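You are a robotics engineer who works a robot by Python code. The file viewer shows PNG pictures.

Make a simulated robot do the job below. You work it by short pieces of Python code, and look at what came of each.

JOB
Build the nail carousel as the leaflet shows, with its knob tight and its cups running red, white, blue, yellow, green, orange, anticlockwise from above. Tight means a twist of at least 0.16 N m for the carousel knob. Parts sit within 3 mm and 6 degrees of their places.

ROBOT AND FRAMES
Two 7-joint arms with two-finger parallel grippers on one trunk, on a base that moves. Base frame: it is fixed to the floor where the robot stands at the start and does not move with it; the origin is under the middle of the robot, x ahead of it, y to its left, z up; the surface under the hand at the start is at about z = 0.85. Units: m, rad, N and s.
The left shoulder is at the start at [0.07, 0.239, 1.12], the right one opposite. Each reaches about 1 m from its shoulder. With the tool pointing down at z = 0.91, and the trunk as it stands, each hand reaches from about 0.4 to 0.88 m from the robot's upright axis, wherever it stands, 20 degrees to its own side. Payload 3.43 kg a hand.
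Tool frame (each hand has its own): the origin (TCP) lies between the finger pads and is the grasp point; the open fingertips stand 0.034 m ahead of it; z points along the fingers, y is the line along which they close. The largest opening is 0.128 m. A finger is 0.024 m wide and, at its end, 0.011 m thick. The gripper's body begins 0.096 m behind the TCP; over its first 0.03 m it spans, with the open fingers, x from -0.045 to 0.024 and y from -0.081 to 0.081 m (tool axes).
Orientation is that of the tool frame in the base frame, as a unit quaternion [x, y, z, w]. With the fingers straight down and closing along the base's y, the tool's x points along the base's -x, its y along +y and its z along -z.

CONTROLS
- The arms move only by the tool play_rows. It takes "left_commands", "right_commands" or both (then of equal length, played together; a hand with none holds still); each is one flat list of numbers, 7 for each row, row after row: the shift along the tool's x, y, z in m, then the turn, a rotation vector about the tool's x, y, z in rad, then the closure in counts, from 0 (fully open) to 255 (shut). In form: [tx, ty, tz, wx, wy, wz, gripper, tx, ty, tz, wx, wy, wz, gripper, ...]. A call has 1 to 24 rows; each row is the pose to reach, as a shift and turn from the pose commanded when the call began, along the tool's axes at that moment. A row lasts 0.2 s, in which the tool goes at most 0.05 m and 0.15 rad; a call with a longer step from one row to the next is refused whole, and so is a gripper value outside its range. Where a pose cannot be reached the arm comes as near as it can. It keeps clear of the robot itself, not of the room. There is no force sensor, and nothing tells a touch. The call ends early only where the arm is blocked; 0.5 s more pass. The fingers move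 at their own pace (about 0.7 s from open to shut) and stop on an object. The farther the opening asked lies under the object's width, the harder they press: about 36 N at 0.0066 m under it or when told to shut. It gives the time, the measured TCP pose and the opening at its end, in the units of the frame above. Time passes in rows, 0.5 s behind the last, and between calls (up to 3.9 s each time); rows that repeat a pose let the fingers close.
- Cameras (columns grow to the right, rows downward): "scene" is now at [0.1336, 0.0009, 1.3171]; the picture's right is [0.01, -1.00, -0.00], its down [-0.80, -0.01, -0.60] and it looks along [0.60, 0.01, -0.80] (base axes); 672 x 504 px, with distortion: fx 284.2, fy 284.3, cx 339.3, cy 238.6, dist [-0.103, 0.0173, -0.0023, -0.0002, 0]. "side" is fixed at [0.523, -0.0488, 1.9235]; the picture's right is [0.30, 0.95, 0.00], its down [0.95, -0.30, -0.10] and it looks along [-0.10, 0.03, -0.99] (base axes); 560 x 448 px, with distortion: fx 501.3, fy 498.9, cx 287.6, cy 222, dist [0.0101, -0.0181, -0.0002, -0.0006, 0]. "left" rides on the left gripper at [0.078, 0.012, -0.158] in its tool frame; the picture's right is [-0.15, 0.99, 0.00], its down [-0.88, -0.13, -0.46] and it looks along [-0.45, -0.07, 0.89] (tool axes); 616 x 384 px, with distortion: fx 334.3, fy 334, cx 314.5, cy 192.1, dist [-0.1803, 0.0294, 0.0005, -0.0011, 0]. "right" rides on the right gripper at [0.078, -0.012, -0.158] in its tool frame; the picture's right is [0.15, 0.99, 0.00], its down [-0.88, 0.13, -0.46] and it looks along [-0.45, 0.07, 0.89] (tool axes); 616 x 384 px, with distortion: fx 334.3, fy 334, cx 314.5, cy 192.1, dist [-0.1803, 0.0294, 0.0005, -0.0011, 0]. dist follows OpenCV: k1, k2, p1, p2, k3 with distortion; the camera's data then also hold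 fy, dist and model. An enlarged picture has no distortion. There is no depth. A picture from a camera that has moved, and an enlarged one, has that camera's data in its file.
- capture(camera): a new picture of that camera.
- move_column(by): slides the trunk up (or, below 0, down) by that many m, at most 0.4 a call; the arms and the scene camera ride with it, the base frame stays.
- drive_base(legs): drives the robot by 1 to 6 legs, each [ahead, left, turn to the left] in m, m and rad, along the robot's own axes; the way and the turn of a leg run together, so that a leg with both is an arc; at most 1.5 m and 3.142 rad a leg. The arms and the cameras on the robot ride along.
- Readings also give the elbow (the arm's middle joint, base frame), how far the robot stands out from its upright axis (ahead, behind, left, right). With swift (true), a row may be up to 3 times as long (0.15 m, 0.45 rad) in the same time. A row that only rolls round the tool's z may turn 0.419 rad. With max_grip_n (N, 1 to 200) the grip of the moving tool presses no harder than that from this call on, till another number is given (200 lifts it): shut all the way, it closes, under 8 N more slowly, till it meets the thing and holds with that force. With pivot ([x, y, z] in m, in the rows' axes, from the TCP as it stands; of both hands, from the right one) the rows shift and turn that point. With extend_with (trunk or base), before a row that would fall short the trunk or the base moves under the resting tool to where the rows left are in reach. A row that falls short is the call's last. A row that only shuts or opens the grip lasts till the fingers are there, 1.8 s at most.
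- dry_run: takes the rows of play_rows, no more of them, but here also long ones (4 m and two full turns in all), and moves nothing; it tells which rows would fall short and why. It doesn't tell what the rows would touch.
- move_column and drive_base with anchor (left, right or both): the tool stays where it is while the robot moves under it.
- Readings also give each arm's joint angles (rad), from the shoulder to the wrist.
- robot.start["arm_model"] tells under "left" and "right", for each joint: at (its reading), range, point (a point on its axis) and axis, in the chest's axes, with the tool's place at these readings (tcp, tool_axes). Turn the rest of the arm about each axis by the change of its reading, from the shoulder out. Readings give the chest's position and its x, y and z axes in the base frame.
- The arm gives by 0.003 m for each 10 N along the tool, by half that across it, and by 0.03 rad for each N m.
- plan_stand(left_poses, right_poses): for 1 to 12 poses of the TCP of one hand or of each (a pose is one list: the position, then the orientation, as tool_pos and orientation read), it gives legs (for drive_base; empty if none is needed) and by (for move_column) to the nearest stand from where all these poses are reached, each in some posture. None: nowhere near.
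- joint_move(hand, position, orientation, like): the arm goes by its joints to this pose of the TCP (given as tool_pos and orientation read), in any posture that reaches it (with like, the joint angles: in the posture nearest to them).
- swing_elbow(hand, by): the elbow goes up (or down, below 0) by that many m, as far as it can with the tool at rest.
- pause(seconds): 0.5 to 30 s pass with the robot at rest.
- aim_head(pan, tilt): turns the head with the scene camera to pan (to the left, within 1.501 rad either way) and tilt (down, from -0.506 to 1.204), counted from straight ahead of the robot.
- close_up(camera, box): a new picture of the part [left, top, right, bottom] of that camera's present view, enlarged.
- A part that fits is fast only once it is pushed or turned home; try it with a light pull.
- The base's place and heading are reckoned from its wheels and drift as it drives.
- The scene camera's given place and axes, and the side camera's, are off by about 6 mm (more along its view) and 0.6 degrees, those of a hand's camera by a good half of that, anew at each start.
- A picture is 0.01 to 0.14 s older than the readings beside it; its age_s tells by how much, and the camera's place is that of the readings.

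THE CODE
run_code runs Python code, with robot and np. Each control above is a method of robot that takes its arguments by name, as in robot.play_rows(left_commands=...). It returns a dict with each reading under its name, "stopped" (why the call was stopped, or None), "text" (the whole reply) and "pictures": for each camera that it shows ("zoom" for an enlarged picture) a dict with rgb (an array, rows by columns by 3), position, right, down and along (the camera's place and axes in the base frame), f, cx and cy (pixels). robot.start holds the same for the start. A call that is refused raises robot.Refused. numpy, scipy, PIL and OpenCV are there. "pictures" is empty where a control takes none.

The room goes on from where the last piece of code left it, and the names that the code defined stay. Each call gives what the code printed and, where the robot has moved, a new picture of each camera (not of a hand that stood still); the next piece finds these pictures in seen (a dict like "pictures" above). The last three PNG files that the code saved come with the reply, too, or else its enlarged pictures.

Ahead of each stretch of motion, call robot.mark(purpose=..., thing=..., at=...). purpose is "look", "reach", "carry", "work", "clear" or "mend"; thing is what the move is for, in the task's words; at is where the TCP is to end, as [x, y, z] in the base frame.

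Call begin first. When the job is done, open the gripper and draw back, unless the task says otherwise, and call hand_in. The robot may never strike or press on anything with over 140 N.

Request:
begin()

```text
The code runs in /workdir/runs/start0.
clock: 0.0
left_tool_pos: [0.6507, 0.2209, 1.1672]
left_orientation: [0.0, 1.0, 0.0, -0.001]
left_grip_width: 0.1278
left_joint angles: [1.916, 0.541, -1.354, 1.342, -1.353, 2.011, -2.258]
left_elbow: [0.4265, 0.4351, 1.2557]
right_tool_pos: [0.4781, -0.2099, 1.168]
right_orientation: [0.0, 1.0, 0.0, -0.001]
right_grip_width: 0.1279
right_joint angles: [1.925, 0.716, -1.201, 1.929, -1.068, 2.009, -1.763]
right_elbow: [0.3885, -0.4985, 1.2468]
trunk travel left (down, up): [-0.6, 0.34]
robot x, y, heading: [0.0023, -0.0003, -0.0]
stands out: [0.708, 0.299, 0.514, 0.577]
chest position: [0.006, -0.0005, 1.1195]
chest axes: [[1.0, 0.0, -0.0043], [0.0, 1.0, 0.0002], [0.0043, -0.0002, 1.0]]
head pan, tilt: [0.014, 0.922]
at 0 s; pictures: scene, right, left, side
```

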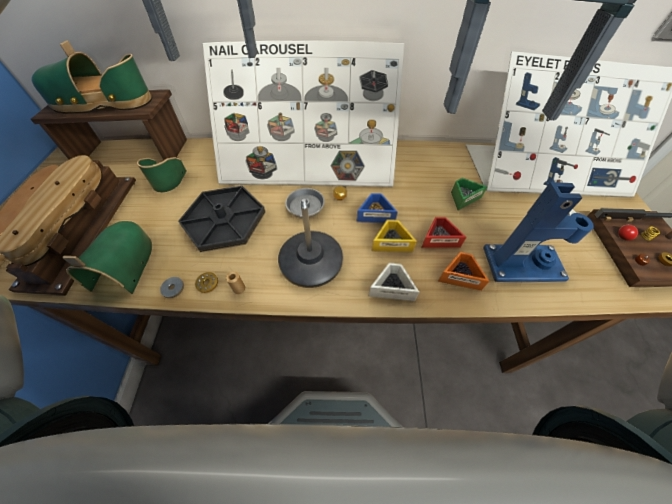

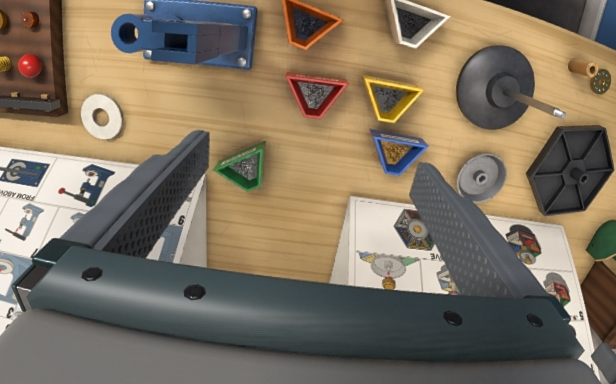

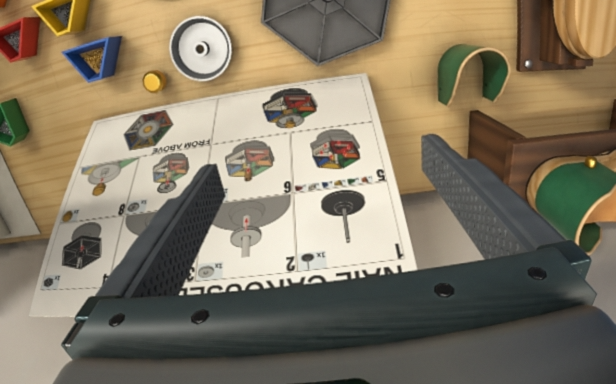

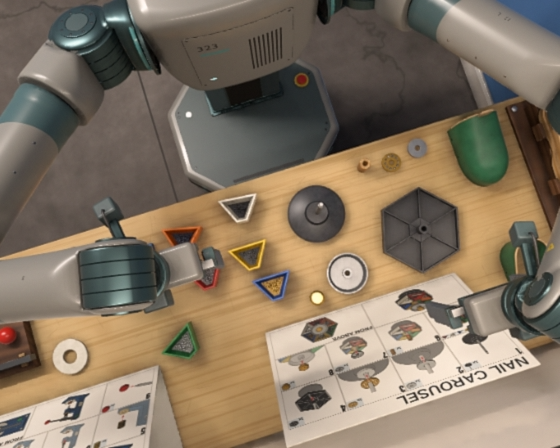

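```python
from PIL import Image
import cv2
def save(name, rgb, s=1):
    im=Image.fromarray(rgb)
    if s!=1: im=im.resize((int(im.width*s),int(im.height*s)),Image.LANCZOS)
    im.save(name)
r=robot.close_up(camera="scene", box=[195,35,410,195])
z=r["pictures"]["zoom"]; print({k:v for k,v in z.items() if k!='rgb'}, z['rgb'].shape)
save("a.png",z['rgb'])
r=robot.close_up(camera="scene", box=[200,50,305,145]); save("b.png",r["pictures"]["zoom"]['rgb'])
r=robot.close_up(camera="scene", box=[300,50,405,145]); save("c.png",r["pictures"]["zoom"]['rgb'])
print(r['text'])
print(robot.start.keys())
print(robot.start['arm_model'])
```

```text
{'position': array([1.3360e-01, 9.0000e-04, 1.3171e+00]), 'right': array([ 1.400e-02, -9.999e-01, -2.000e-04]), 'down': array([-0.799 , -0.0111, -0.6012]), 'along': array([ 0.6011,  0.0086, -0.7991]), 'f': 818.2, 'cx': 452.4, 'cy': 631.4, 'age_s': 0.039} (506, 672, 3)
4.90 times; it has an f, cx and cy of its own
dict_keys(['stopped', 'text', 'clock', 'left_tool_pos', 'left_orientation', 'left_grip_width', 'left_joint angles', 'left_elbow', 'right_tool_pos', 'right_orientation', 'right_grip_width', 'right_joint angles', 'right_elbow', 'trunk travel left (down, up)', 'robot x, y, heading', 'stands out', 'chest position', 'chest axes', 'head pan, tilt', 'pictures', 'arm_model'])
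{'left': {'at': [1.91602, 0.54088, -1.3542, 1.34286, -1.35228, 2.01132, -2.25828], 'range': [[-1.15192, 2.96706], [-0.40143, 2.56563], [-2.56563, 2.56563], [0.03491, 2.51327], [-2.86234, 2.86234], [-2.00713, 2.00713], [-3.00197, 3.00197]], 'point': [[0.0652, 0.1635, 0.0006], [0.0652, 0.2396, 0.0006], [0.1687, 0.3058, 0.0383], [0.4232, 0.4329, 0.1386], [0.5073, 0.3802, 0.1916], [0.638, 0.2201, 0.2902], [0.6384, 0.2201, 0.2352]], 'axis': [[0.0, -1.0, 0.0002], [-0.3425, 0.0001, 0.9395], [-0.8054, -0.515, -0.2935], [0.4385, -0.1843, -0.8796], [-0.5706, 0.6991, -0.4309], [0.7729, 0.6345, 0.0059], [-0.0077, 0.0002, 1.0]], 'slides': [False, False, False, False, False, False, False], 'tcp': [0.6398, 0.2201, 0.0542], 'tool_axes': [[-1.0, 0.0001, -0.0077], [0.0001, 1.0, -0.0002], [0.0077, -0.0002, -1.0]]}, 'right': {'at': [1.92457, 0.71541, -1.19991, 1.92946, -1.06884, 2.00887, -1.76226], 'range': [[-1.15192, 2.96706], [-0.40143, 2.56563], [-2.56563, 2.56563], [0.03491, 2.51327], [-2.86234, 2.86234], [-2.00713, 2.00713], [-3.00197, 3.00197]], 'point': [[0.0652, -0.1631, 0.0007], [0.0652, -0.2393, 0.0007], [0.156, -0.3236, 0.0347], [0.3826, -0.4973, 0.1321], [0.4275, -0.4135, 0.1924], [0.4662, -0.21, 0.2898], [0.4666, -0.21, 0.2348]], 'axis': [[0.0, -1.0, 0.0002], [0.3505, -0.0001, -0.9366], [0.7069, -0.6559, 0.2646], [-0.5493, -0.2734, 0.7896], [0.1691, 0.889, 0.4255], [-0.9817, 0.1903, -0.0076], [0.0077, -0.0001, -1.0]], 'slides': [False, False, False, False, False, False, False], 'tcp': [0.468, -0.21, 0.0538], 'tool_axes': [[-1.0, 0.0, -0.0077], [0.0, 1.0, -0.0001], [0.0077, -0.0001, -1.0]]}}
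at 0 s; pictures: a.png, b.png, c.png
```

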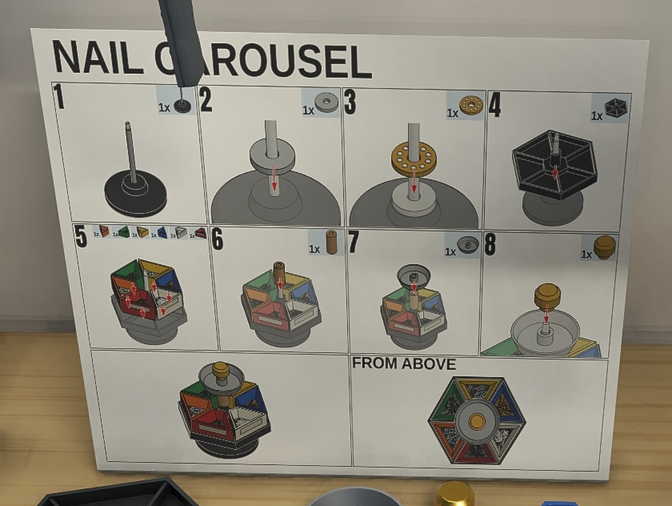

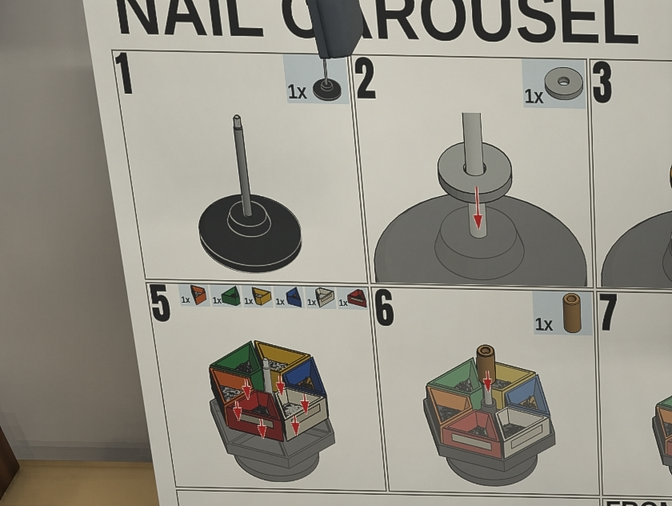

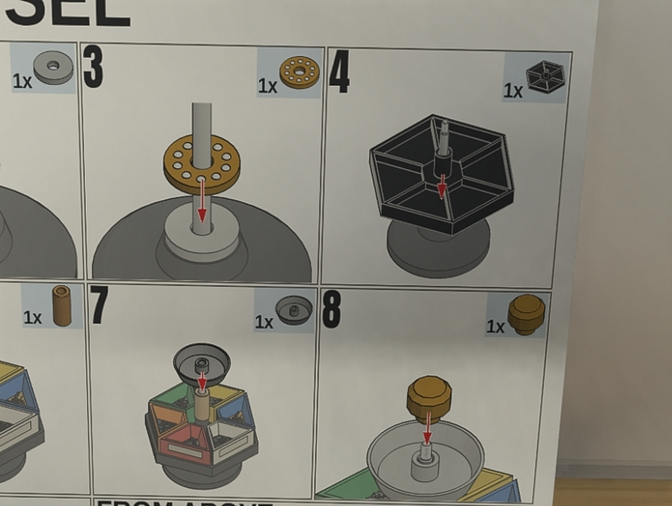

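```python
r=robot.close_up(camera="scene", box=[225,135,300,190]); save("a.png",r["pictures"]["zoom"]['rgb'])
r=robot.close_up(camera="scene", box=[310,135,385,190]); save("b.png",r["pictures"]["zoom"]['rgb'])
r=robot.close_up(camera="scene", box=[340,90,400,148]); save("c.png",r["pictures"]["zoom"]['rgb'])
```

```text
at 0 s; pictures: a.png, b.png, c.png
```

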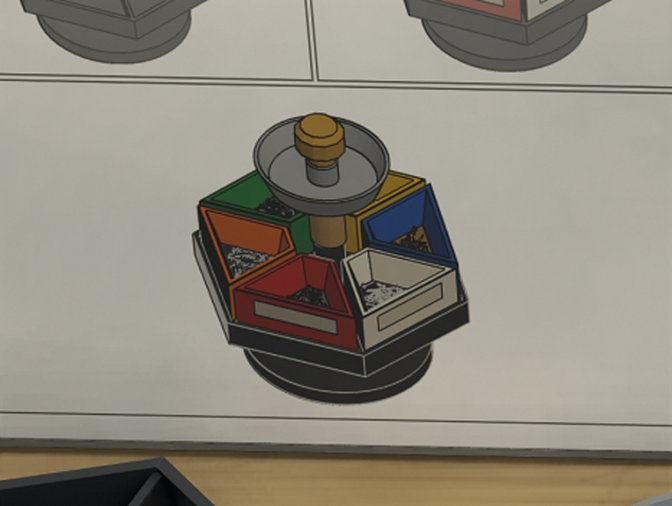

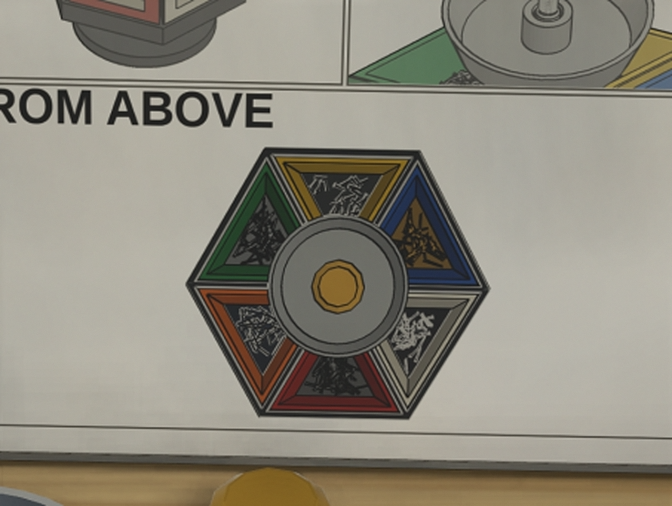

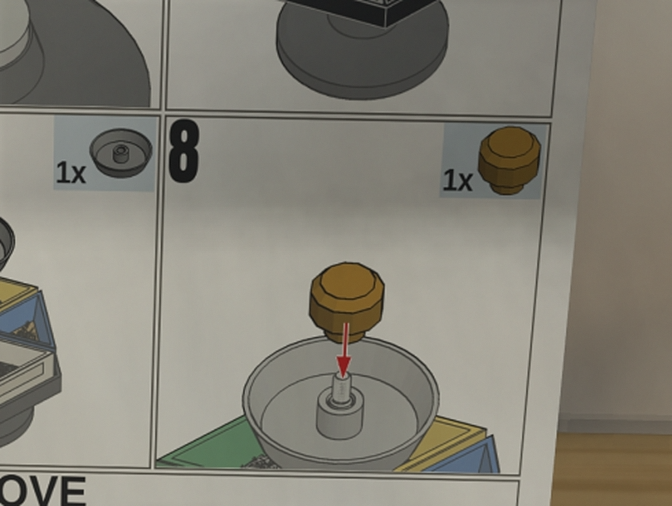

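```python
Z={}
def zoom(cam,box,name=None):
    r=robot.close_up(camera=cam, box=box); z=r["pictures"]["zoom"]
    if name: save(name+".png",z['rgb']); Z[name]=z
    print(name,z['rgb'].shape,z['f'],z['cx'],z['cy'])
    return z
zoom("scene",[150,225,262,309],"s1");zoom("scene",[255,175,367,295],"s2");zoom("scene",[345,170,505,310],"s3")
```

```text
s1 (506, 672, 3) 1563.8 1100.5 85.3
s2 (506, 672, 3) 1181.5 455.7 267.6
s3 (506, 672, 3) 983.5 26.1 246.1
at 0 s; pictures: s1.png, s2.png, s3.png
```

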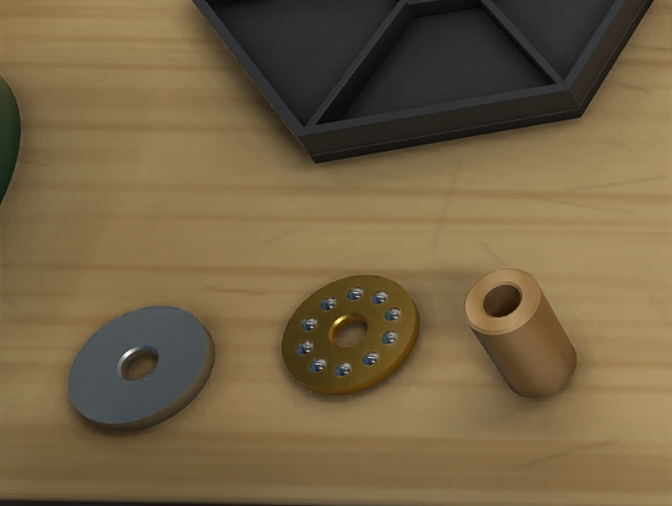

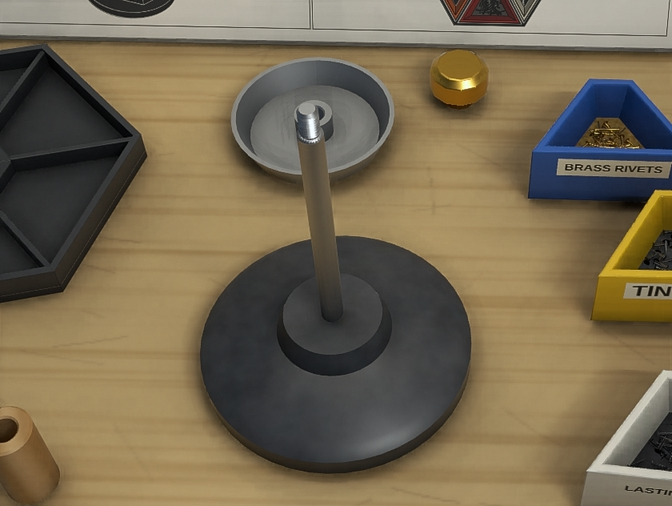

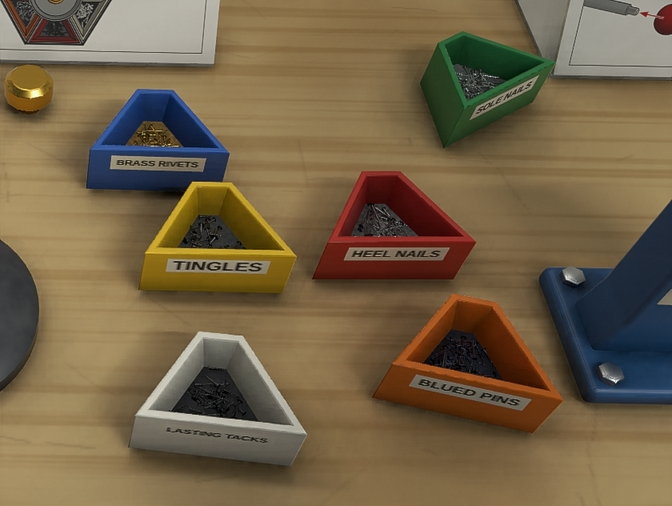

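```python
zoom("side",[345,125,440,185],"t1");zoom("side",[280,175,385,315],"t2");zoom("side",[370,175,475,280],"t3")
```

```text
t1 (445, 560, 3) 2955.9 -338.4 619.5
t2 (445, 560, 3) 1588.1 137.7 149.4
t3 (445, 560, 3) 2117.1 -289.6 199.2
at 0 s; pictures: t1.png, t2.png, t3.png
```

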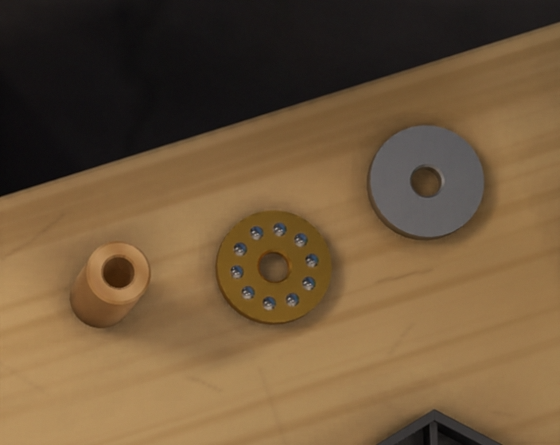

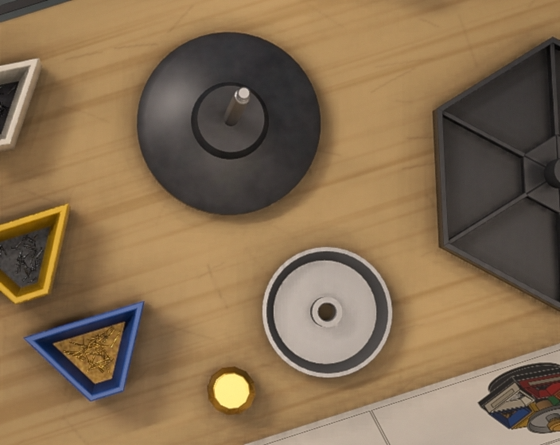

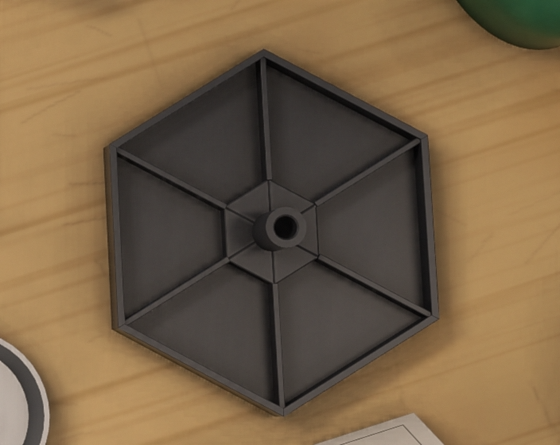

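```python
zoom("side",[150,185,305,370],"t4");zoom("scene",[170,175,275,260],"s4");zoom("right",[440,20,616,230],"r1")
```

```text
t4 (445, 560, 3) 1201.6 423.7 89.0
s4 (506, 672, 3) 1624.2 1024.9 377.1
r1 (385, 616, 3) 472.9 22.0 319.8
at 0 s; pictures: t4.png, s4.png, r1.png
```

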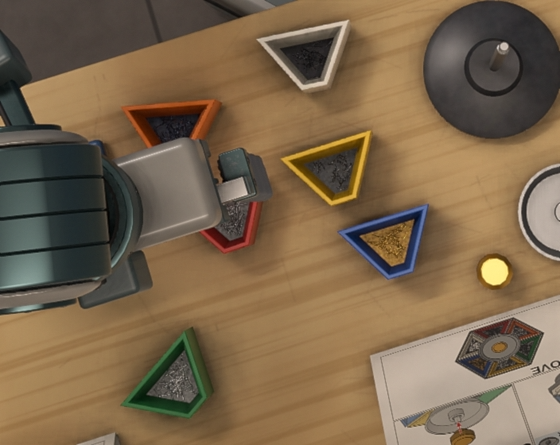

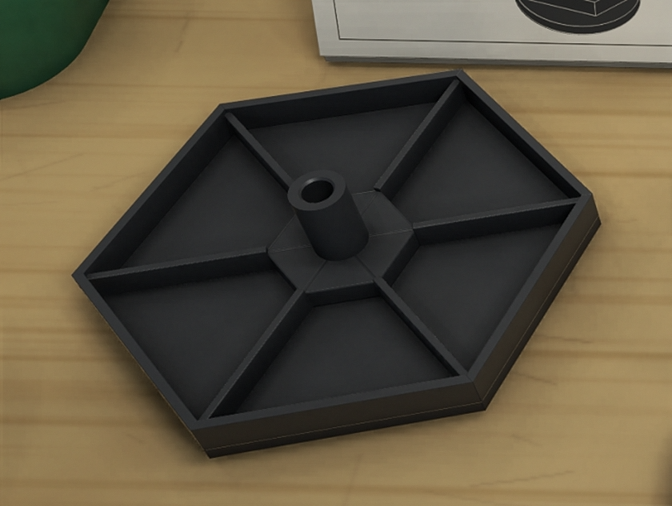

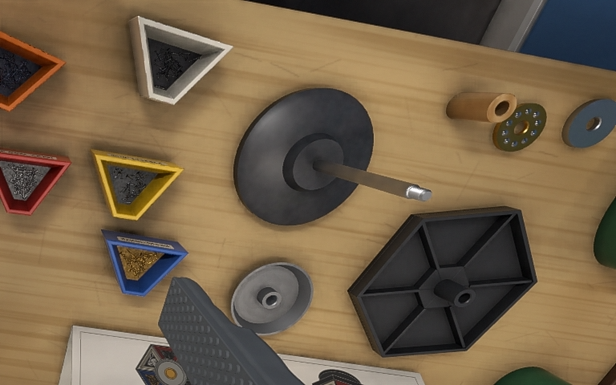

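```python
zoom("right",[500,30,616,130],"r2");zoom("right",[270,0,460,185],"r3");zoom("left",[0,0,250,150],"l1")
```

```text
r2 (385, 616, 3) 890.3 -480.7 562.8
r3 (385, 616, 3) 617.8 201.1 398.1
l1 (385, 616, 3) 583.0 729.4 453.5
at 0 s; pictures: r2.png, r3.png, l1.png
```

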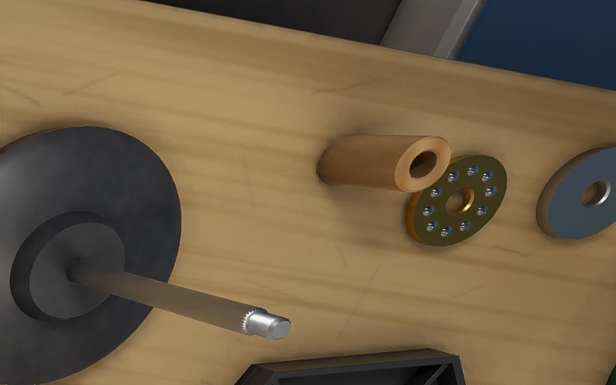

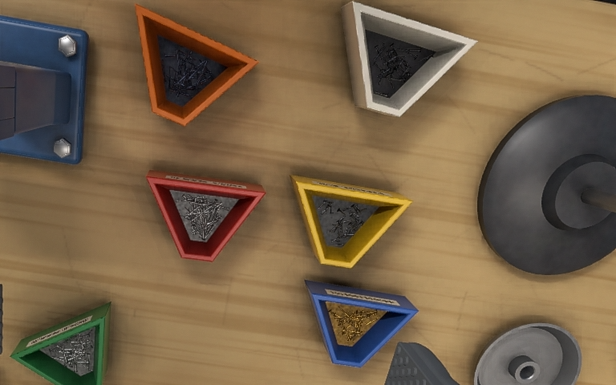

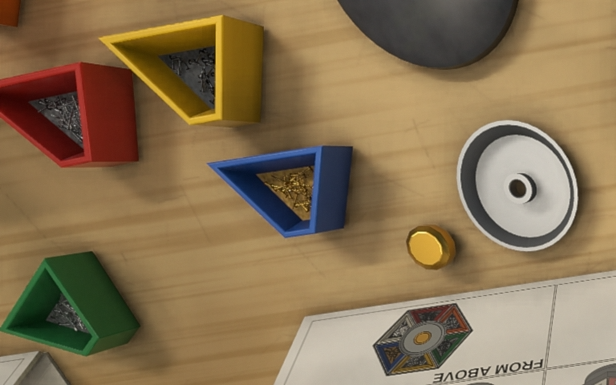

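```python
from scipy.spatial.transform import Rotation as Rot
from scipy.optimize import least_squares
np.set_printoptions(precision=4,suppress=True,linewidth=160)
for k in Z: Z[k]['cam']={'s':'scene','t':'side','r':'right','l':'left'}[k[0]]
OBS=[]
def ob(pt,**kw):
    for k,v in kw.items(): OBS.append((pt,k,np.array(v,float)))
ob('washer',s1=(138,362),t1=(426,181),r2=(596,193))
ob('bearing',s1=(349,330),t1=(274,267),r2=(460,201))
ob('spacer',s1=(503,300),t1=(118,272),r2=(423,164))
ob('tip',s2=(307,108),t2=(244,96),r2=(283,328))
ob('postbase',s2=(332,314),t2=(231,119),r2=(77,272))
ob('dishhub',t2=(326,311),l1=(518,188),r3=(526,371))
ob('knob',s2=(460,66),t2=(231,388),l1=(426,246))
ob('trayhub',s4=(317,190),t3=(285,227),r1=(463,298))
for i,(a,b) in enumerate(zip([(191,430),(72,274),(221,103),(462,68),(592,193),(473,382)],[(264,50),(428,135),(438,317),(283,415),(118,329),(111,147)])): ob('tray%d'%i,s4=a,t3=b)
def cup(n,**kw):
    for k,v in kw.items():
        for c,p in zip(['FL','FR','BR','BL'],v):
            if p is not None: ob(n+c,**{k:p})
cup('blue',s3=[(89,150),(229,152),(174,90),(136,89)],t2=[(143,302),(26,338),(91,400),(124,392)],l1=[(321,146),(207,163),(285,237),(314,234)],r3=[(417,311),(305,280),(333,363),(361,368)])
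cup('yellow',s3=[(143,252),(296,255),(230,182),(190,182)],t4=[(372,130),(282,158),(330,206),(356,198)],l1=[(222,15),(99,38),(190,124),(220,121)],r3=[(411,201),(292,176),(320,263),(351,268)])
cup('red',s3=[(326,238),(476,239),(402,171),(362,171)],r3=[(264,192),(147,176),(182,258),(213,261)],l1=[(82,62),None,(60,167),(89,163)])
cup('white',s3=[(135,413),(307,433),(242,335),(198,331)],t4=[(350,19),(257,39),(301,93),(328,88)],r3=[(477,41),(353,1),(367,109),(399,117)])
cup('orange',s3=[(391,364),(563,399),(497,301),(454,294)],r3=[(257,62),(136,4),(153,114),(184,126)],t4=[(220,99),(122,106),None,None])
cup('green',s3=[(464,105),(553,63),(464,31),(438,42)],t4=[(190,327),(122,404),(189,418),(207,398)],l1=[(47,258),(1,331),(88,355),None])
CORR={c:np.zeros(6) for c in ['scene','side','left','right']}
def campose(z,corr=None):
    R=np.array([z['right'],z['down'],z['along']],float).T
    u,s,vt=np.linalg.svd(R);R=u@vt
    c=CORR[z['cam']] if corr is None else corr[z['cam']]
    return np.array(z['position'])+R@c[:3], R@Rot.from_rotvec(c[3:]).as_matrix()
def proj(z,P,corr=None):
    p,R=campose(z,corr); q=(np.asarray(P)-p)@R
    return np.stack([z['f']*q[...,0]/q[...,2]+z['cx'],z['f']*q[...,1]/q[...,2]+z['cy']],-1)
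def ray(z,uv,corr=None):
    p,R=campose(z,corr); d=R@np.array([(uv[0]-z['cx'])/z['f'],(uv[1]-z['cy'])/z['f'],1]); return p,d/np.linalg.norm(d)
def onz(z,uv,h):
    p,d=ray(z,uv); return p+d*(h-p[2])/d[2]
def tri(l):
    A=np.zeros((3,3));b=np.zeros(3)
    for z,uv in l:
        p,d=ray(z,uv);M=np.eye(3)-np.outer(d,d);A+=M;b+=M@p
    return np.linalg.solve(A,b)
def BA():
    names=sorted({o[0] for o in OBS}); cams=list(CORR)
    P0=np.array([tri([(Z[k],uv) for n,k,uv in OBS if n==m]) for m in names])
    sig={'scene':(.0045,.007),'side':(.0045,.007),'left':(.0025,.004),'right':(.0025,.004)}
    def f(x):
        corr={c:x[6*i:6*i+6] for i,c in enumerate(cams)};P=dict(zip(names,x[24:].reshape(-1,3)))
        r=[(proj(Z[k],P[n],corr)-uv)/1.0 for n,k,uv in OBS]
        r+=[np.r_[corr[c][:3]/sig[c][0],corr[c][3:]/sig[c][1]] for c in cams]
        return np.concatenate(r)
    s=least_squares(f,np.r_[np.concatenate([CORR[c] for c in cams]),P0.ravel()],loss='soft_l1')
    for i,c in enumerate(cams): CORR[c]=s.x[6*i:6*i+6]
    res=f(s.x)[:2*len(OBS)].reshape(-1,2)
    print('rms',res.std(),[(o[0],o[1],r.round(1)) for o,r in zip(OBS,res) if np.abs(r).max()>2])
    return dict(zip(names,s.x[24:].reshape(-1,3)))
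PT=BA()
for k,v in CORR.items(): print(k,v)
for k,v in PT.items(): print(k,v)
```

```text
rms 1.3578773219361506 [('tip', 't2', array([-0.4, -3.5])), ('blueFL', 's3', array([ 2.2, -0.5])), ('blueFR', 'r3', array([ 6.2, 13.1])), ('yellowFR', 'r3', array([3.6, 5.3])), ('redFL', 's3', array([0.4, 2.8])), ('redFL', 'r3', array([2.7, 1.2])), ('redBL', 'l1', array([ 0.8, -2.3])), ('whiteBL', 't4', array([-0.2, -2.7])), ('orangeFL', 't4', array([-3.5,  0.7])), ('greenFL', 's3', array([-4.3,  0.3]))]
scene [ 0.0025  0.0021 -0.001   0.0002  0.0057 -0.004 ]
side [ 0.0026 -0.0003 -0.003  -0.0047  0.0052  0.0012]
left [-0.0013 -0.001   0.      0.0003 -0.0015  0.0022]
right [0.0009 0.0015 0.001  0.0009 0.0044 0.0001]
bearing [0.3722 0.245  0.8572]
blueBL [ 0.5774 -0.0671  0.8886]
blueBR [ 0.5763 -0.0894  0.8885]
blueFL [ 0.5263 -0.0375  0.8877]
blueFR [ 0.5247 -0.1185  0.8879]
dishhub [0.5697 0.0764 0.8653]
greenBL [ 0.6246 -0.2653  0.8882]
greenBR [ 0.6357 -0.2848  0.8876]
greenFL [ 0.5641 -0.2628  0.8911]
greenFR [ 0.6071 -0.3353  0.8882]
knob [ 0.5977 -0.0001  0.8761]
orangeBL [ 0.427  -0.2265  0.8877]
orangeBR [ 0.4227 -0.2475  0.8882]
orangeFL [ 0.3841 -0.1848  0.8865]
orangeFR [ 0.3648 -0.2639  0.8889]
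postbase [0.4297 0.0546 0.8853]
redBL [ 0.5116 -0.194   0.8894]
redBR [ 0.5121 -0.2166  0.8891]
redFL [ 0.4604 -0.1647  0.8885]
redFR [ 0.4612 -0.2462  0.8909]
spacer [0.3629 0.1808 0.8959]
tip [0.4289 0.0535 1.0145]
tray0 [0.4419 0.2803 0.8674]
tray1 [0.5084 0.3442 0.8689]
tray2 [0.5962 0.3175 0.8699]
tray3 [0.6184 0.2278 0.8698]
tray4 [0.5528 0.1643 0.868 ]
tray5 [0.465  0.1908 0.8658]
trayhub [0.5301 0.2538 0.8915]
washer [0.3591 0.3088 0.8578]
whiteBL [ 0.4017 -0.0891  0.8872]
whiteBR [ 0.3999 -0.1116  0.8871]
whiteFL [ 0.353  -0.054   0.8893]
whiteFR [ 0.3441 -0.1355  0.8892]
yellowBL [ 0.5022 -0.0947  0.8883]
yellowBR [ 0.502 -0.117  0.888]
yellowFL [ 0.4508 -0.0644  0.8882]
yellowFR [ 0.4501 -0.1468  0.8875]
at 0 s; pictures: none, as the robot has not moved
```

```python
AM=robot.start['arm_model']
def fk(h,q):
    m=AM[h];R=np.eye(3);t=np.zeros(3);pts=[]
    for i in range(7):
        a=np.array(m['axis'][i]);a=a/np.linalg.norm(a);p=np.array(m['point'][i])
        pts.append(R@p+t)
        Ri=Rot.from_rotvec(a*(q[i]-m['at'][i])).as_matrix()
        t=R@(p-Ri@p)+t;R=R@Ri
    return R@np.array(m['tcp'])+t,R@np.array(m['tool_axes']).T,pts
def Rdown(yaw):
    return Rot.from_euler('z',yaw,degrees=True).as_matrix()@np.diag([-1.,1,-1])
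def quat(R): return Rot.from_matrix(R).as_quat().tolist()
def ik(h,p,R,q0,chest):
    rg=np.array(AM[h]['range']);mid=rg.mean(1);hw=(rg[:,1]-rg[:,0])/2
    def f(q):
        a,b,_=fk(h,q)
        return np.r_[(a+chest-p)*100,Rot.from_matrix(b@R.T).as_rotvec()*30,0.1*((q-mid)/hw)**4,0.01*(q-q0)]
    s=least_squares(f,np.clip(q0,rg[:,0]+1e-3,rg[:,1]-1e-3),bounds=(rg[:,0],rg[:,1]))
    return s.x,np.linalg.norm(s.fun[:6]),np.minimum(s.x-rg[:,0],rg[:,1]-s.x)
for back,up in [(0,0),(0,0.15),(0.1,0),(0.1,0.15)]:
    ch=np.array([0.006-back,0,1.1195+up]);print('back',back,'up',up)
    for h,p,y in [('left',[.359,.309,.885],0),('left',[.363,.18,.9],0),('left',[.43,.054,1.07],0),('left',[.43,.054,.92],0),('right',[.35,-.095,.905],90),('right',[.35,-.095,.905],-90),('right',[.43,.125,.96],0),('right',[.36,.054,1.06],90),('right',[.43,.054,1.05],0)]:
        q,e,m=ik(h,np.array(p),Rdown(y),np.array(AM[h]['at']),ch)
        print(h,p,y,q.round(2),round(e,3),m.min().round(2),(fk(h,q)[2][3]+ch).round(2))
print(robot.plan_stand(left_poses=[[.359,.309,.885]+quat(Rdown(0)),[.363,.18,.9]+quat(Rdown(0)),[.43,.054,1.07]+quat(Rdown(0)),[.43,.054,.92]+quat(Rdown(0))],right_poses=[[.35,-.095,.905]+quat(Rdown(90)),[.43,.125,.96]+quat(Rdown(0)),[.36,.054,1.06]+quat(Rdown(90))])['text'])
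zoom("scene",[440,120,672,300],"s5");zoom("right",[80,0,290,130],"r4")
```

```text
back 0 up 0
left [0.359, 0.309, 0.885] 0 [ 1.68  1.21 -1.7   2.51 -1.54  1.53 -1.84] 1.178 0.0 [0.25 0.63 1.14]
left [0.363, 0.18, 0.9] 0 [ 1.79  0.76 -1.77  2.51 -1.49  1.41 -1.41] 1.004 0.0 [0.4  0.51 1.19]
left [0.43, 0.054, 1.07] 0 [ 2.15  0.43 -1.7   2.1  -1.05  1.43 -1.55] 0.0 0.41 [0.41 0.39 1.34]
left [0.43, 0.054, 0.92] 0 [ 1.84  0.42 -1.77  2.22 -1.42  1.36 -1.37] 0.0 0.29 [0.46 0.38 1.22]
right [0.35, -0.095, 0.905] 90 [ 1.77  0.49 -1.71  2.5  -1.5   1.4  -2.72] 0.001 0.01 [ 0.46 -0.41  1.2 ]
right [0.35, -0.095, 0.905] -90 [ 1.82  0.48 -1.76  2.5  -1.49  1.35  0.42] 0.001 0.01 [ 0.46 -0.41  1.21]
right [0.43, 0.125, 0.96] 0 [ 1.91 -0.01 -1.7   1.85 -1.27  1.35 -1.34] 0.0 0.39 [ 0.48 -0.2   1.26]
right [0.36, 0.054, 1.06] 90 [ 1.95  0.14 -1.41  2.09 -1.14  1.56 -2.73] 0.0 0.27 [ 0.47 -0.27  1.28]
right [0.43, 0.054, 1.05] 0 [ 2.1   0.17 -1.68  1.94 -1.08  1.38 -1.45] 0.0 0.57 [ 0.44 -0.28  1.33]
back 0 up 0.15
left [0.359, 0.309, 0.885] 0 [ 1.15  1.17 -1.64  2.45 -2.03  1.41 -1.82] 0.001 0.06 [0.25 0.62 1.19]
left [0.363, 0.18, 0.9] 0 [ 1.34  0.76 -1.82  2.47 -1.99  1.45 -1.39] 0.001 0.05 [0.39 0.51 1.19]
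left [0.43, 0.054, 1.07] 0 [ 1.84  0.42 -1.77  2.22 -1.42  1.36 -1.37] 0.0 0.29 [0.46 0.38 1.37]
left [0.43, 0.054, 0.92] 0 [ 1.48  0.41 -1.83  2.18 -1.8   1.38 -1.34] 0.0 0.33 [0.47 0.38 1.23]
right [0.35, -0.095, 0.905] 90 [ 1.55  0.43 -2.04  2.43 -1.95  1.28 -2.65] 0.001 0.09 [ 0.47 -0.39  1.25]
right [0.35, -0.095, 0.905] -90 [ 1.4   0.48 -1.87  2.43 -1.95  1.44  0.42] 0.001 0.09 [ 0.46 -0.41  1.2 ]
right [0.43, 0.125, 0.96] 0 [ 1.57 -0.02 -1.77  1.85 -1.63  1.37 -1.26] 0.0 0.38 [ 0.5  -0.2   1.26]
right [0.36, 0.054, 1.06] 90 [ 1.77  0.1  -1.68  2.2  -1.45  1.38 -2.64] 0.0 0.31 [ 0.49 -0.25  1.36]
right [0.43, 0.054, 1.05] 0 [ 1.79  0.15 -1.76  2.04 -1.44  1.34 -1.29] 0.0 0.48 [ 0.49 -0.27  1.36]
back 0.1 up 0
left [0.359, 0.309, 0.885] 0 [ 1.72  1.09 -1.75  2.26 -1.55  1.49 -1.98] 0.0 0.25 [0.2  0.6  1.15]
left [0.363, 0.18, 0.9] 0 [ 1.78  0.75 -1.78  2.25 -1.49  1.42 -1.66] 0.0 0.26 [0.3  0.51 1.18]
left [0.43, 0.054, 1.07] 0 [ 2.1   0.39 -1.78  1.81 -1.09  1.48 -1.8 ] 0.0 0.53 [0.32 0.37 1.32]
left [0.43, 0.054, 0.92] 0 [ 1.81  0.41 -1.78  1.93 -1.4   1.39 -1.67] 0.0 0.59 [0.37 0.38 1.21]
right [0.35, -0.095, 0.905] 90 [ 1.44  0.52 -1.35  2.23 -1.57  1.77 -3.  ] 0.492 0.0 [ 0.36 -0.42  1.08]
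right [0.35, -0.095, 0.905] -90 [ 1.8   0.53 -1.78  2.22 -1.47  1.38  0.09] 0.0 0.29 [ 0.35 -0.43  1.2 ]
right [0.43, 0.125, 0.96] 0 [ 1.86 -0.   -1.74  1.57 -1.27  1.41 -1.62] 0.0 0.4 [ 0.38 -0.21  1.24]
right [0.36, 0.054, 1.06] 90 [ 1.88  0.17 -1.44  1.85 -1.22  1.66 -3.  ] 0.001 0.0 [ 0.38 -0.28  1.26]
right [0.43, 0.054, 1.05] 0 [ 2.05  0.16 -1.75  1.66 -1.1   1.44 -1.72] 0.0 0.56 [ 0.35 -0.27  1.31]
back 0.1 up 0.15
left [0.359, 0.309, 0.885] 0 [ 1.28  1.06 -1.68  2.18 -1.89  1.36 -1.98] 0.0 0.34 [0.2 0.6 1.2]
left [0.363, 0.18, 0.9] 0 [ 1.39  0.74 -1.77  2.18 -1.86  1.39 -1.66] 0.0 0.33 [0.3  0.51 1.21]
left [0.43, 0.054, 1.07] 0 [ 1.81  0.41 -1.78  1.93 -1.4   1.39 -1.67] 0.0 0.59 [0.37 0.38 1.36]
left [0.43, 0.054, 0.92] 0 [ 1.49  0.4  -1.79  1.89 -1.72  1.36 -1.64] 0.0 0.63 [0.38 0.38 1.23]
right [0.35, -0.095, 0.905] 90 [ 1.63  0.46 -2.05  2.16 -1.79  1.16 -2.98] 0.001 0.02 [ 0.37 -0.4   1.28]
right [0.35, -0.095, 0.905] -90 [ 1.43  0.52 -1.81  2.16 -1.84  1.39  0.11] 0.0 0.35 [ 0.35 -0.43  1.21]
right [0.43, 0.125, 0.96] 0 [ 1.56 -0.   -1.76  1.57 -1.58  1.38 -1.56] 0.0 0.4 [ 0.4  -0.21  1.26]
right [0.36, 0.054, 1.06] 90 [ 1.72  0.17 -1.66  1.96 -1.46  1.46 -2.94] 0.001 0.06 [ 0.39 -0.28  1.33]
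right [0.43, 0.054, 1.05] 0 [ 1.76  0.16 -1.77  1.75 -1.41  1.37 -1.59] 0.0 0.56 [ 0.39 -0.28  1.35]
legs: []
by: -0.1
s5 (506, 672, 3) 673.0 -242.1 328.0
r4 (385, 616, 3) 756.9 656.2 526.8
at 0 s; pictures: scene, side, s5.png, r4.png
```

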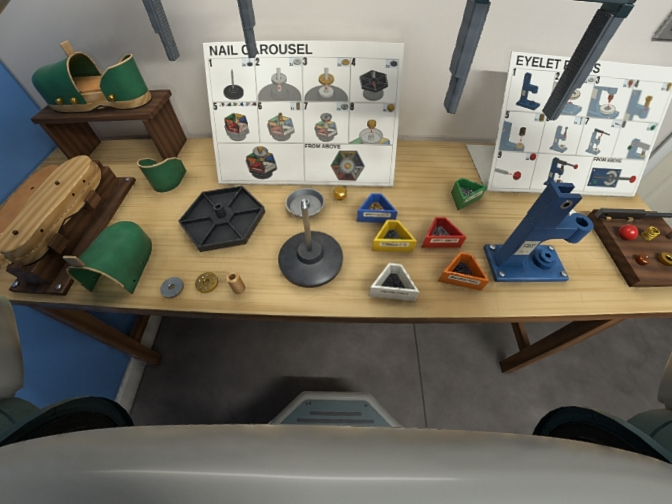

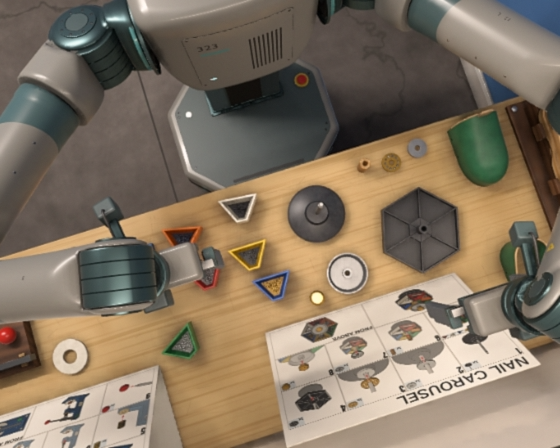

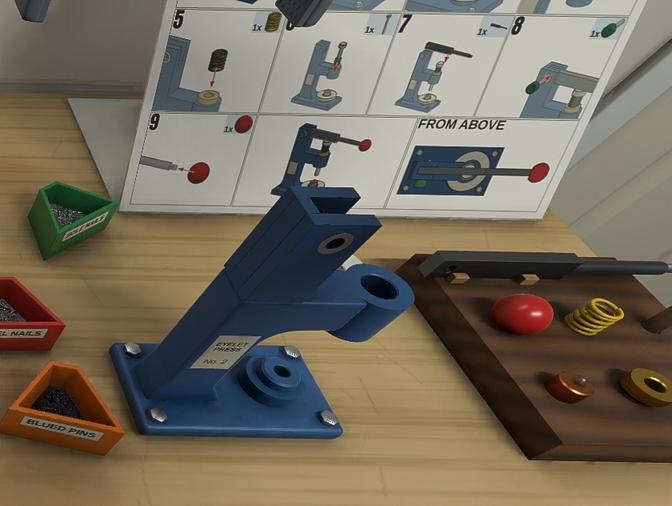

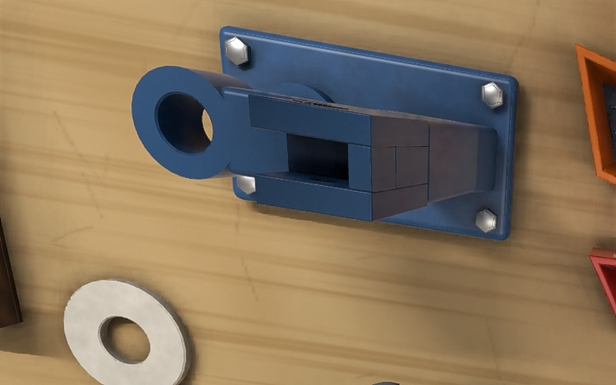

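```python
Z['s5']['cam']='scene';Z['r4']['cam']='right'
print('press top',tri([(Z['s5'],(326,215)),(Z['r4'],(371,116))]),tri([(Z['s5'],(301,187)),(Z['r4'],(372,220))]))
def undist(z,camname):
    K=np.array([[z['f'],0,z['cx']],[0,z.get('fy',z['f']),z['cy']],[0,0,1]]);return K,np.array(z['dist'],float)
def raw(cam,P=None):
    z=dict((P or seen)[cam]);z['cam']=cam;return z
def uvund(z,uv):
    K,D=undist(z,None);n=cv2.undistortPointsIter(np.array([[uv]],float),K,D,None,None,(3,100,1e-9))[0,0];return (n[0]*z['f']+z['cx'],n[1]*z['f']+z['cy'])
S0={c:raw(c,robot.start['pictures']) for c in CORR}
print(S0['scene'].keys())
def tr(**kw): return tri([(S0[c],uvund(S0[c],uv)) for c,uv in kw.items()])
print('leaflet',tr(scene=(394,187),side=(265,333)),tr(scene=(404,42),side=(286,446)),tr(scene=(218,184),side=(454,273)))
print('leaflet2',tr(scene=(488,191),side=(159,366)))
for uv in [(447,122),(493,108),(488,186),(465,175)]: print(onz(S0['side'],uvund(S0['side'],uv),0.87))
print('table edge',onz(S0['side'],uvund(S0['side'],(300,173)),0.85))
zoom("scene",[420,0,650,135],"s6");zoom("right",[0,100,616,384],"r5");zoom("side",[0,170,260,330],"t5")
```

```text
press top [ 0.4064 -0.3082  1.0623] [ 0.4365 -0.3113  1.0565]
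dict_keys(['position', 'right', 'down', 'along', 'f', 'cx', 'cy', 'fy', 'dist', 'model', 'age_s', 'rgb', 'cam'])
leaflet [ 0.6371 -0.1277  0.8528] [ 0.7843 -0.1272  1.1185] [0.6398 0.2959 0.8539]
leaflet2 [ 0.6337 -0.3598  0.8511]
[0.3264 0.3847 0.87  ]
[0.3275 0.4903 0.87  ]
[0.4857 0.4211 0.87  ]
[0.4482 0.3824 0.87  ]
table edge [0.3326 0.0493 0.85  ]
s6 (506, 672, 3) 677.2 -196.5 709.3
r5 (385, 616, 3) 251.9 313.9 187.2
t5 (445, 560, 3) 1082.3 619.5 161.9
at 0 s; pictures: s6.png, r5.png, t5.png
```

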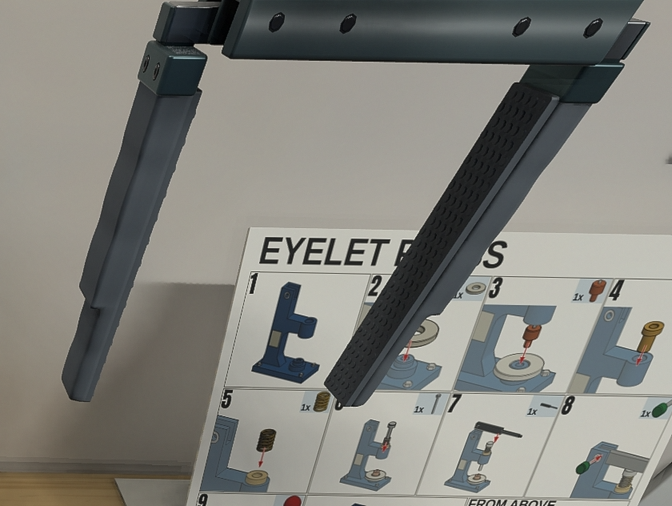

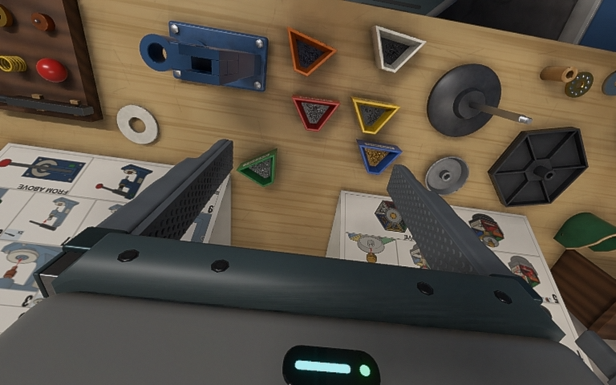

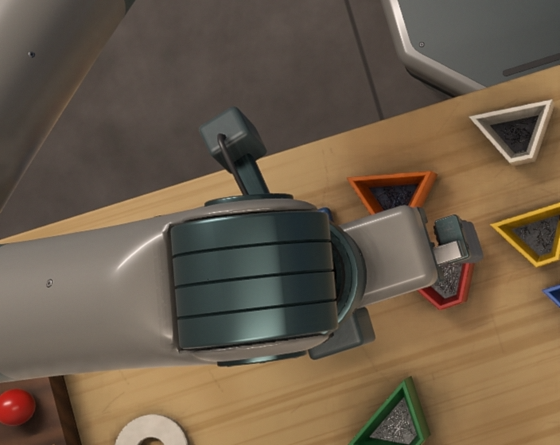

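```python
robot.mark(purpose="reach",thing="washer",at=[0.359,0.309,0.886])
r=robot.drive_base(legs=[[-0.09,0,0]])
print(r['text'])
LAST=r
```

```text
clock: 2.1
left_tool_pos: [0.5561, 0.2207, 1.1674]
left_orientation: [-0.001, 1.0, 0.0, -0.001]
left_grip_width: 0.1278
left_joint angles: [1.916, 0.541, -1.354, 1.342, -1.351, 2.012, -2.258]
left_elbow: [0.3355, 0.4333, 1.2587]
right_tool_pos: [0.3853, -0.2098, 1.1699]
right_orientation: [-0.001, 1.0, 0.0, -0.001]
right_grip_width: 0.1279
right_joint angles: [1.925, 0.716, -1.199, 1.929, -1.068, 2.011, -1.763]
right_elbow: [0.2974, -0.4963, 1.2519]
trunk travel left (down, up): [-0.6, 0.34]
robot x, y, heading: [-0.0929, 0.0002, 0.003]
stands out: [0.707, 0.299, 0.514, 0.577]
chest position: [-0.0874, 0.0003, 1.1196]
chest axes: [[1.0, 0.0015, -0.004], [-0.0015, 1.0, 0.0001], [0.004, -0.0001, 1.0]]
head pan, tilt: [0.014, 0.922]
at 2 s; pictures: scene, right, left, side
```

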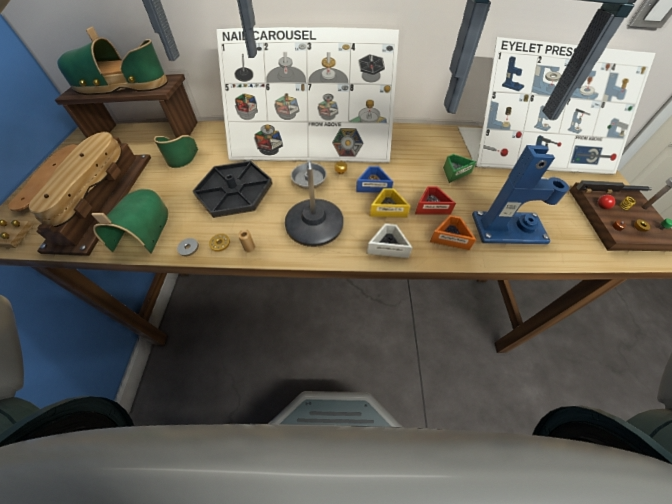

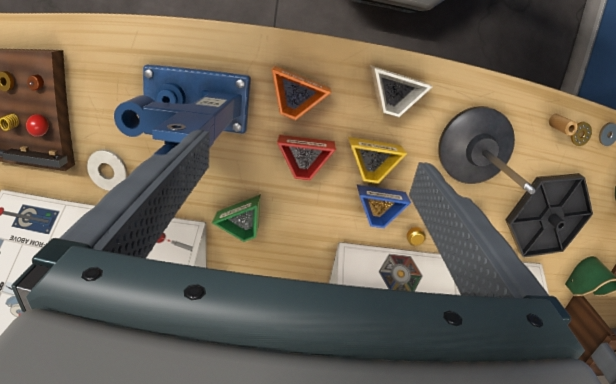

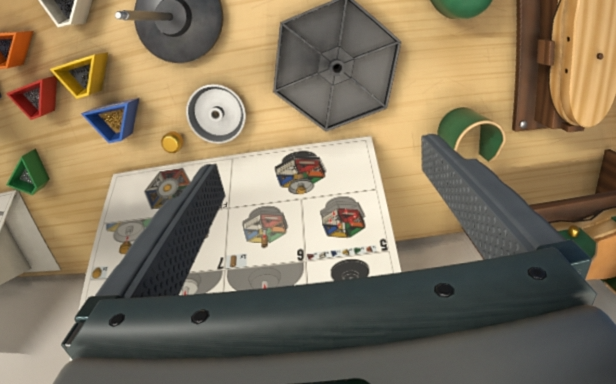

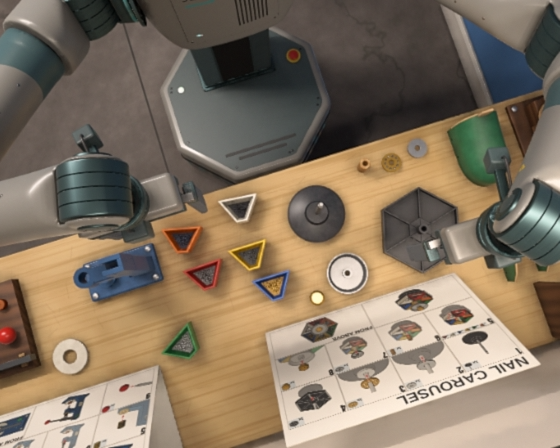

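```python
from scipy.ndimage import map_coordinates, gaussian_filter
def curz(cam):
    z=dict(robot.capture(camera=cam)['pictures'][cam]);z['cam']=cam;return z
def projraw(z,P):
    p,R=campose(z);q=(np.atleast_2d(P)-p)@R;K,D=undist(z,None)
    return cv2.projectPoints(q.astype(float),np.zeros(3),np.zeros(3),K,D)[0][:,0]
ST=[1]
def look(cam,P,half,name=None,zr=None,show=True):
    zr=zr or curz(cam);H,W=zr['rgb'].shape[:2]
    u,v=projraw(zr,P)[0];hv=half*H/W
    u=np.clip(u,half,W-half);v=np.clip(v,hv,H-hv)
    z=robot.close_up(camera=cam,box=[int(round(a)) for a in (u-half,v-hv,u+half,v+hv)])['pictures']['zoom'];z=dict(z);z['cam']=cam;z['st']=ST[0]
    if name: Z[name]=z
    return z
def circ(c,r,n=90,a0=0,a1=360):
    a=np.radians(np.linspace(a0,a1,n,endpoint=(a1-a0)<360));return np.asarray(c)+r*np.c_[np.cos(a),np.sin(a),0*a]
def draw(z,curves=(),pts=(),s=1,col=(255,0,255)):
    im=cv2.resize(z['rgb'],None,fx=s,fy=s,interpolation=cv2.INTER_CUBIC).copy()
    for C in curves:
        for u in proj(z,C): cv2.circle(im,tuple(int(round(a)) for a in (u+.5)*s-.5),1,col,-1)
    for P in pts:
        u=(proj(z,P)+.5)*s-.5;cv2.drawMarker(im,(int(round(u[0])),int(round(u[1]))),(0,255,0),cv2.MARKER_CROSS,9,1)
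    return im
def mosaic(ims,name,cols=2):
    H=max(i.shape[0] for i in ims);W=max(i.shape[1] for i in ims);rows=(len(ims)+cols-1)//cols
    M=np.zeros((rows*H,cols*W,3),np.uint8)
    for k,i in enumerate(ims): M[k//cols*H:k//cols*H+i.shape[0],k%cols*W:k%cols*W+i.shape[1]]=i
    save(name+'.png',M)
a=look('scene',[.365,.245,.865],56,'s10');save('a.png',draw(a,pts=[PT['washer'],PT['bearing'],PT['spacer']]))
a=look('scene',[.429,.054,.95],60,'s11');save('b.png',draw(a,pts=[PT['tip'],PT['postbase'],PT['knob']]))
a=look('left',[.46,.054,.93],80,'l10');save('c.png',draw(a,pts=[PT['tip'],PT['postbase'],PT['knob']]))
```

```text
at 2 s; pictures: a.png, b.png, c.png
```

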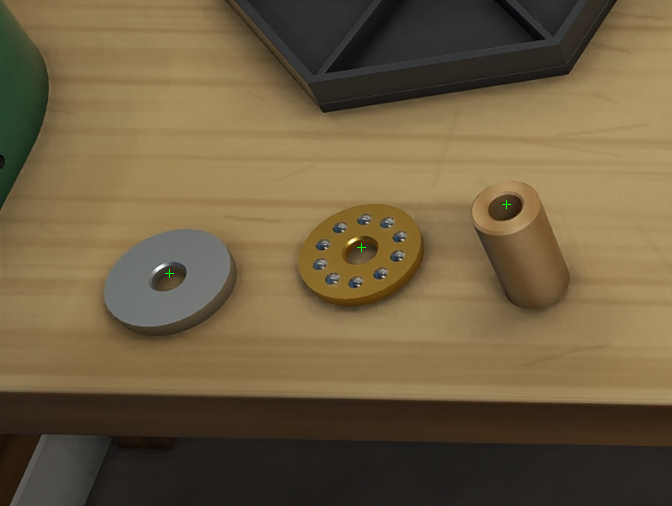

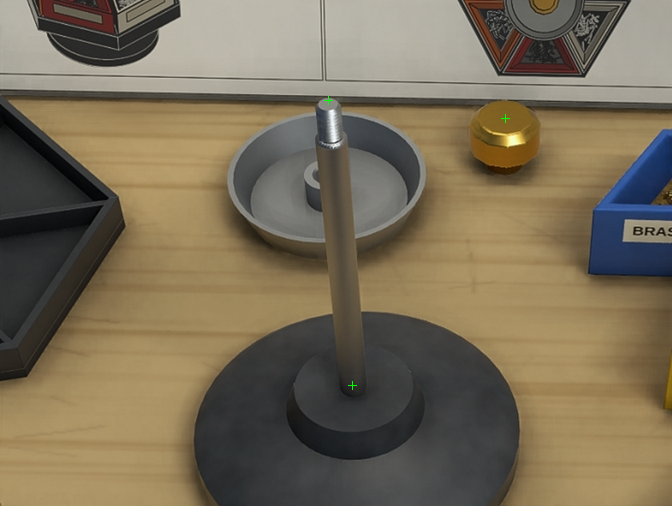

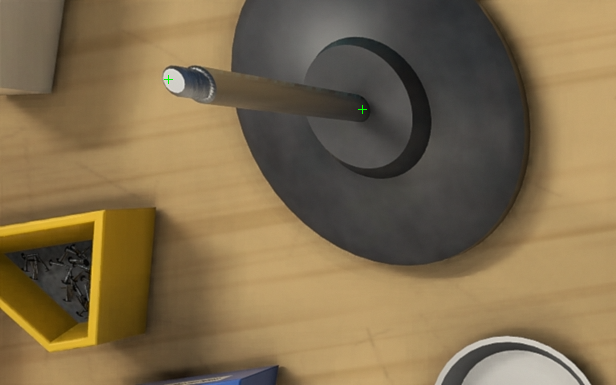

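```python
def tool(h,r=None):
    r=r or LAST;return np.array(r[h+'_tool_pos']),Rot.from_quat(r[h+'_orientation']).as_matrix()
def line(a,b,n=25): return np.linspace(a,b,n)
def fingers(h,r=None):
    r=r or LAST;p,R=tool(h,r);w=r[h+'_grip_width']/2;C=[]
    for s in(-1,1):
        for x in(-.012,.012): C.append(p+line([x,s*w,-.02],[x,s*w,.034])@R.T)
        C.append(p+line([-.012,s*w,.034],[.012,s*w,.034])@R.T)
        C.append(p+line([.012,s*w,.034],[.012,s*(w+.011),.034],8)@R.T)
    return C
ims=[]
for h in('left','right'):
    p,R=tool(h)
    for s in(-1,1):
        z=look(h,p+R@[0,s*.066,.026],52,f'{h}f{s}');ims.append(draw(z,fingers(h)))
    print(h,R.T@(z['position']-p),R.T@np.array([z['right'],z['down'],z['along']]).T)
mosaic(ims,'a')
p,R=tool('right');z=look('scene',p+R@[0,-.064,.0],56);save('b.png',draw(z,fingers('right')))
p,R=tool('left');z=look('scene',p+R@[0,0,.0],70);save('c.png',draw(z,fingers('left')))
```

```text
left [ 0.0761  0.0106 -0.1598] [[-0.1472 -0.88   -0.4515]
 [ 0.9891 -0.1309 -0.0673]
 [ 0.     -0.4566  0.8897]]
right [ 0.0778 -0.0116 -0.1575] [[ 0.1452 -0.8806 -0.4511]
 [ 0.9894  0.1295  0.0658]
 [ 0.0005 -0.456   0.8901]]
at 2 s; pictures: a.png, b.png, c.png
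```

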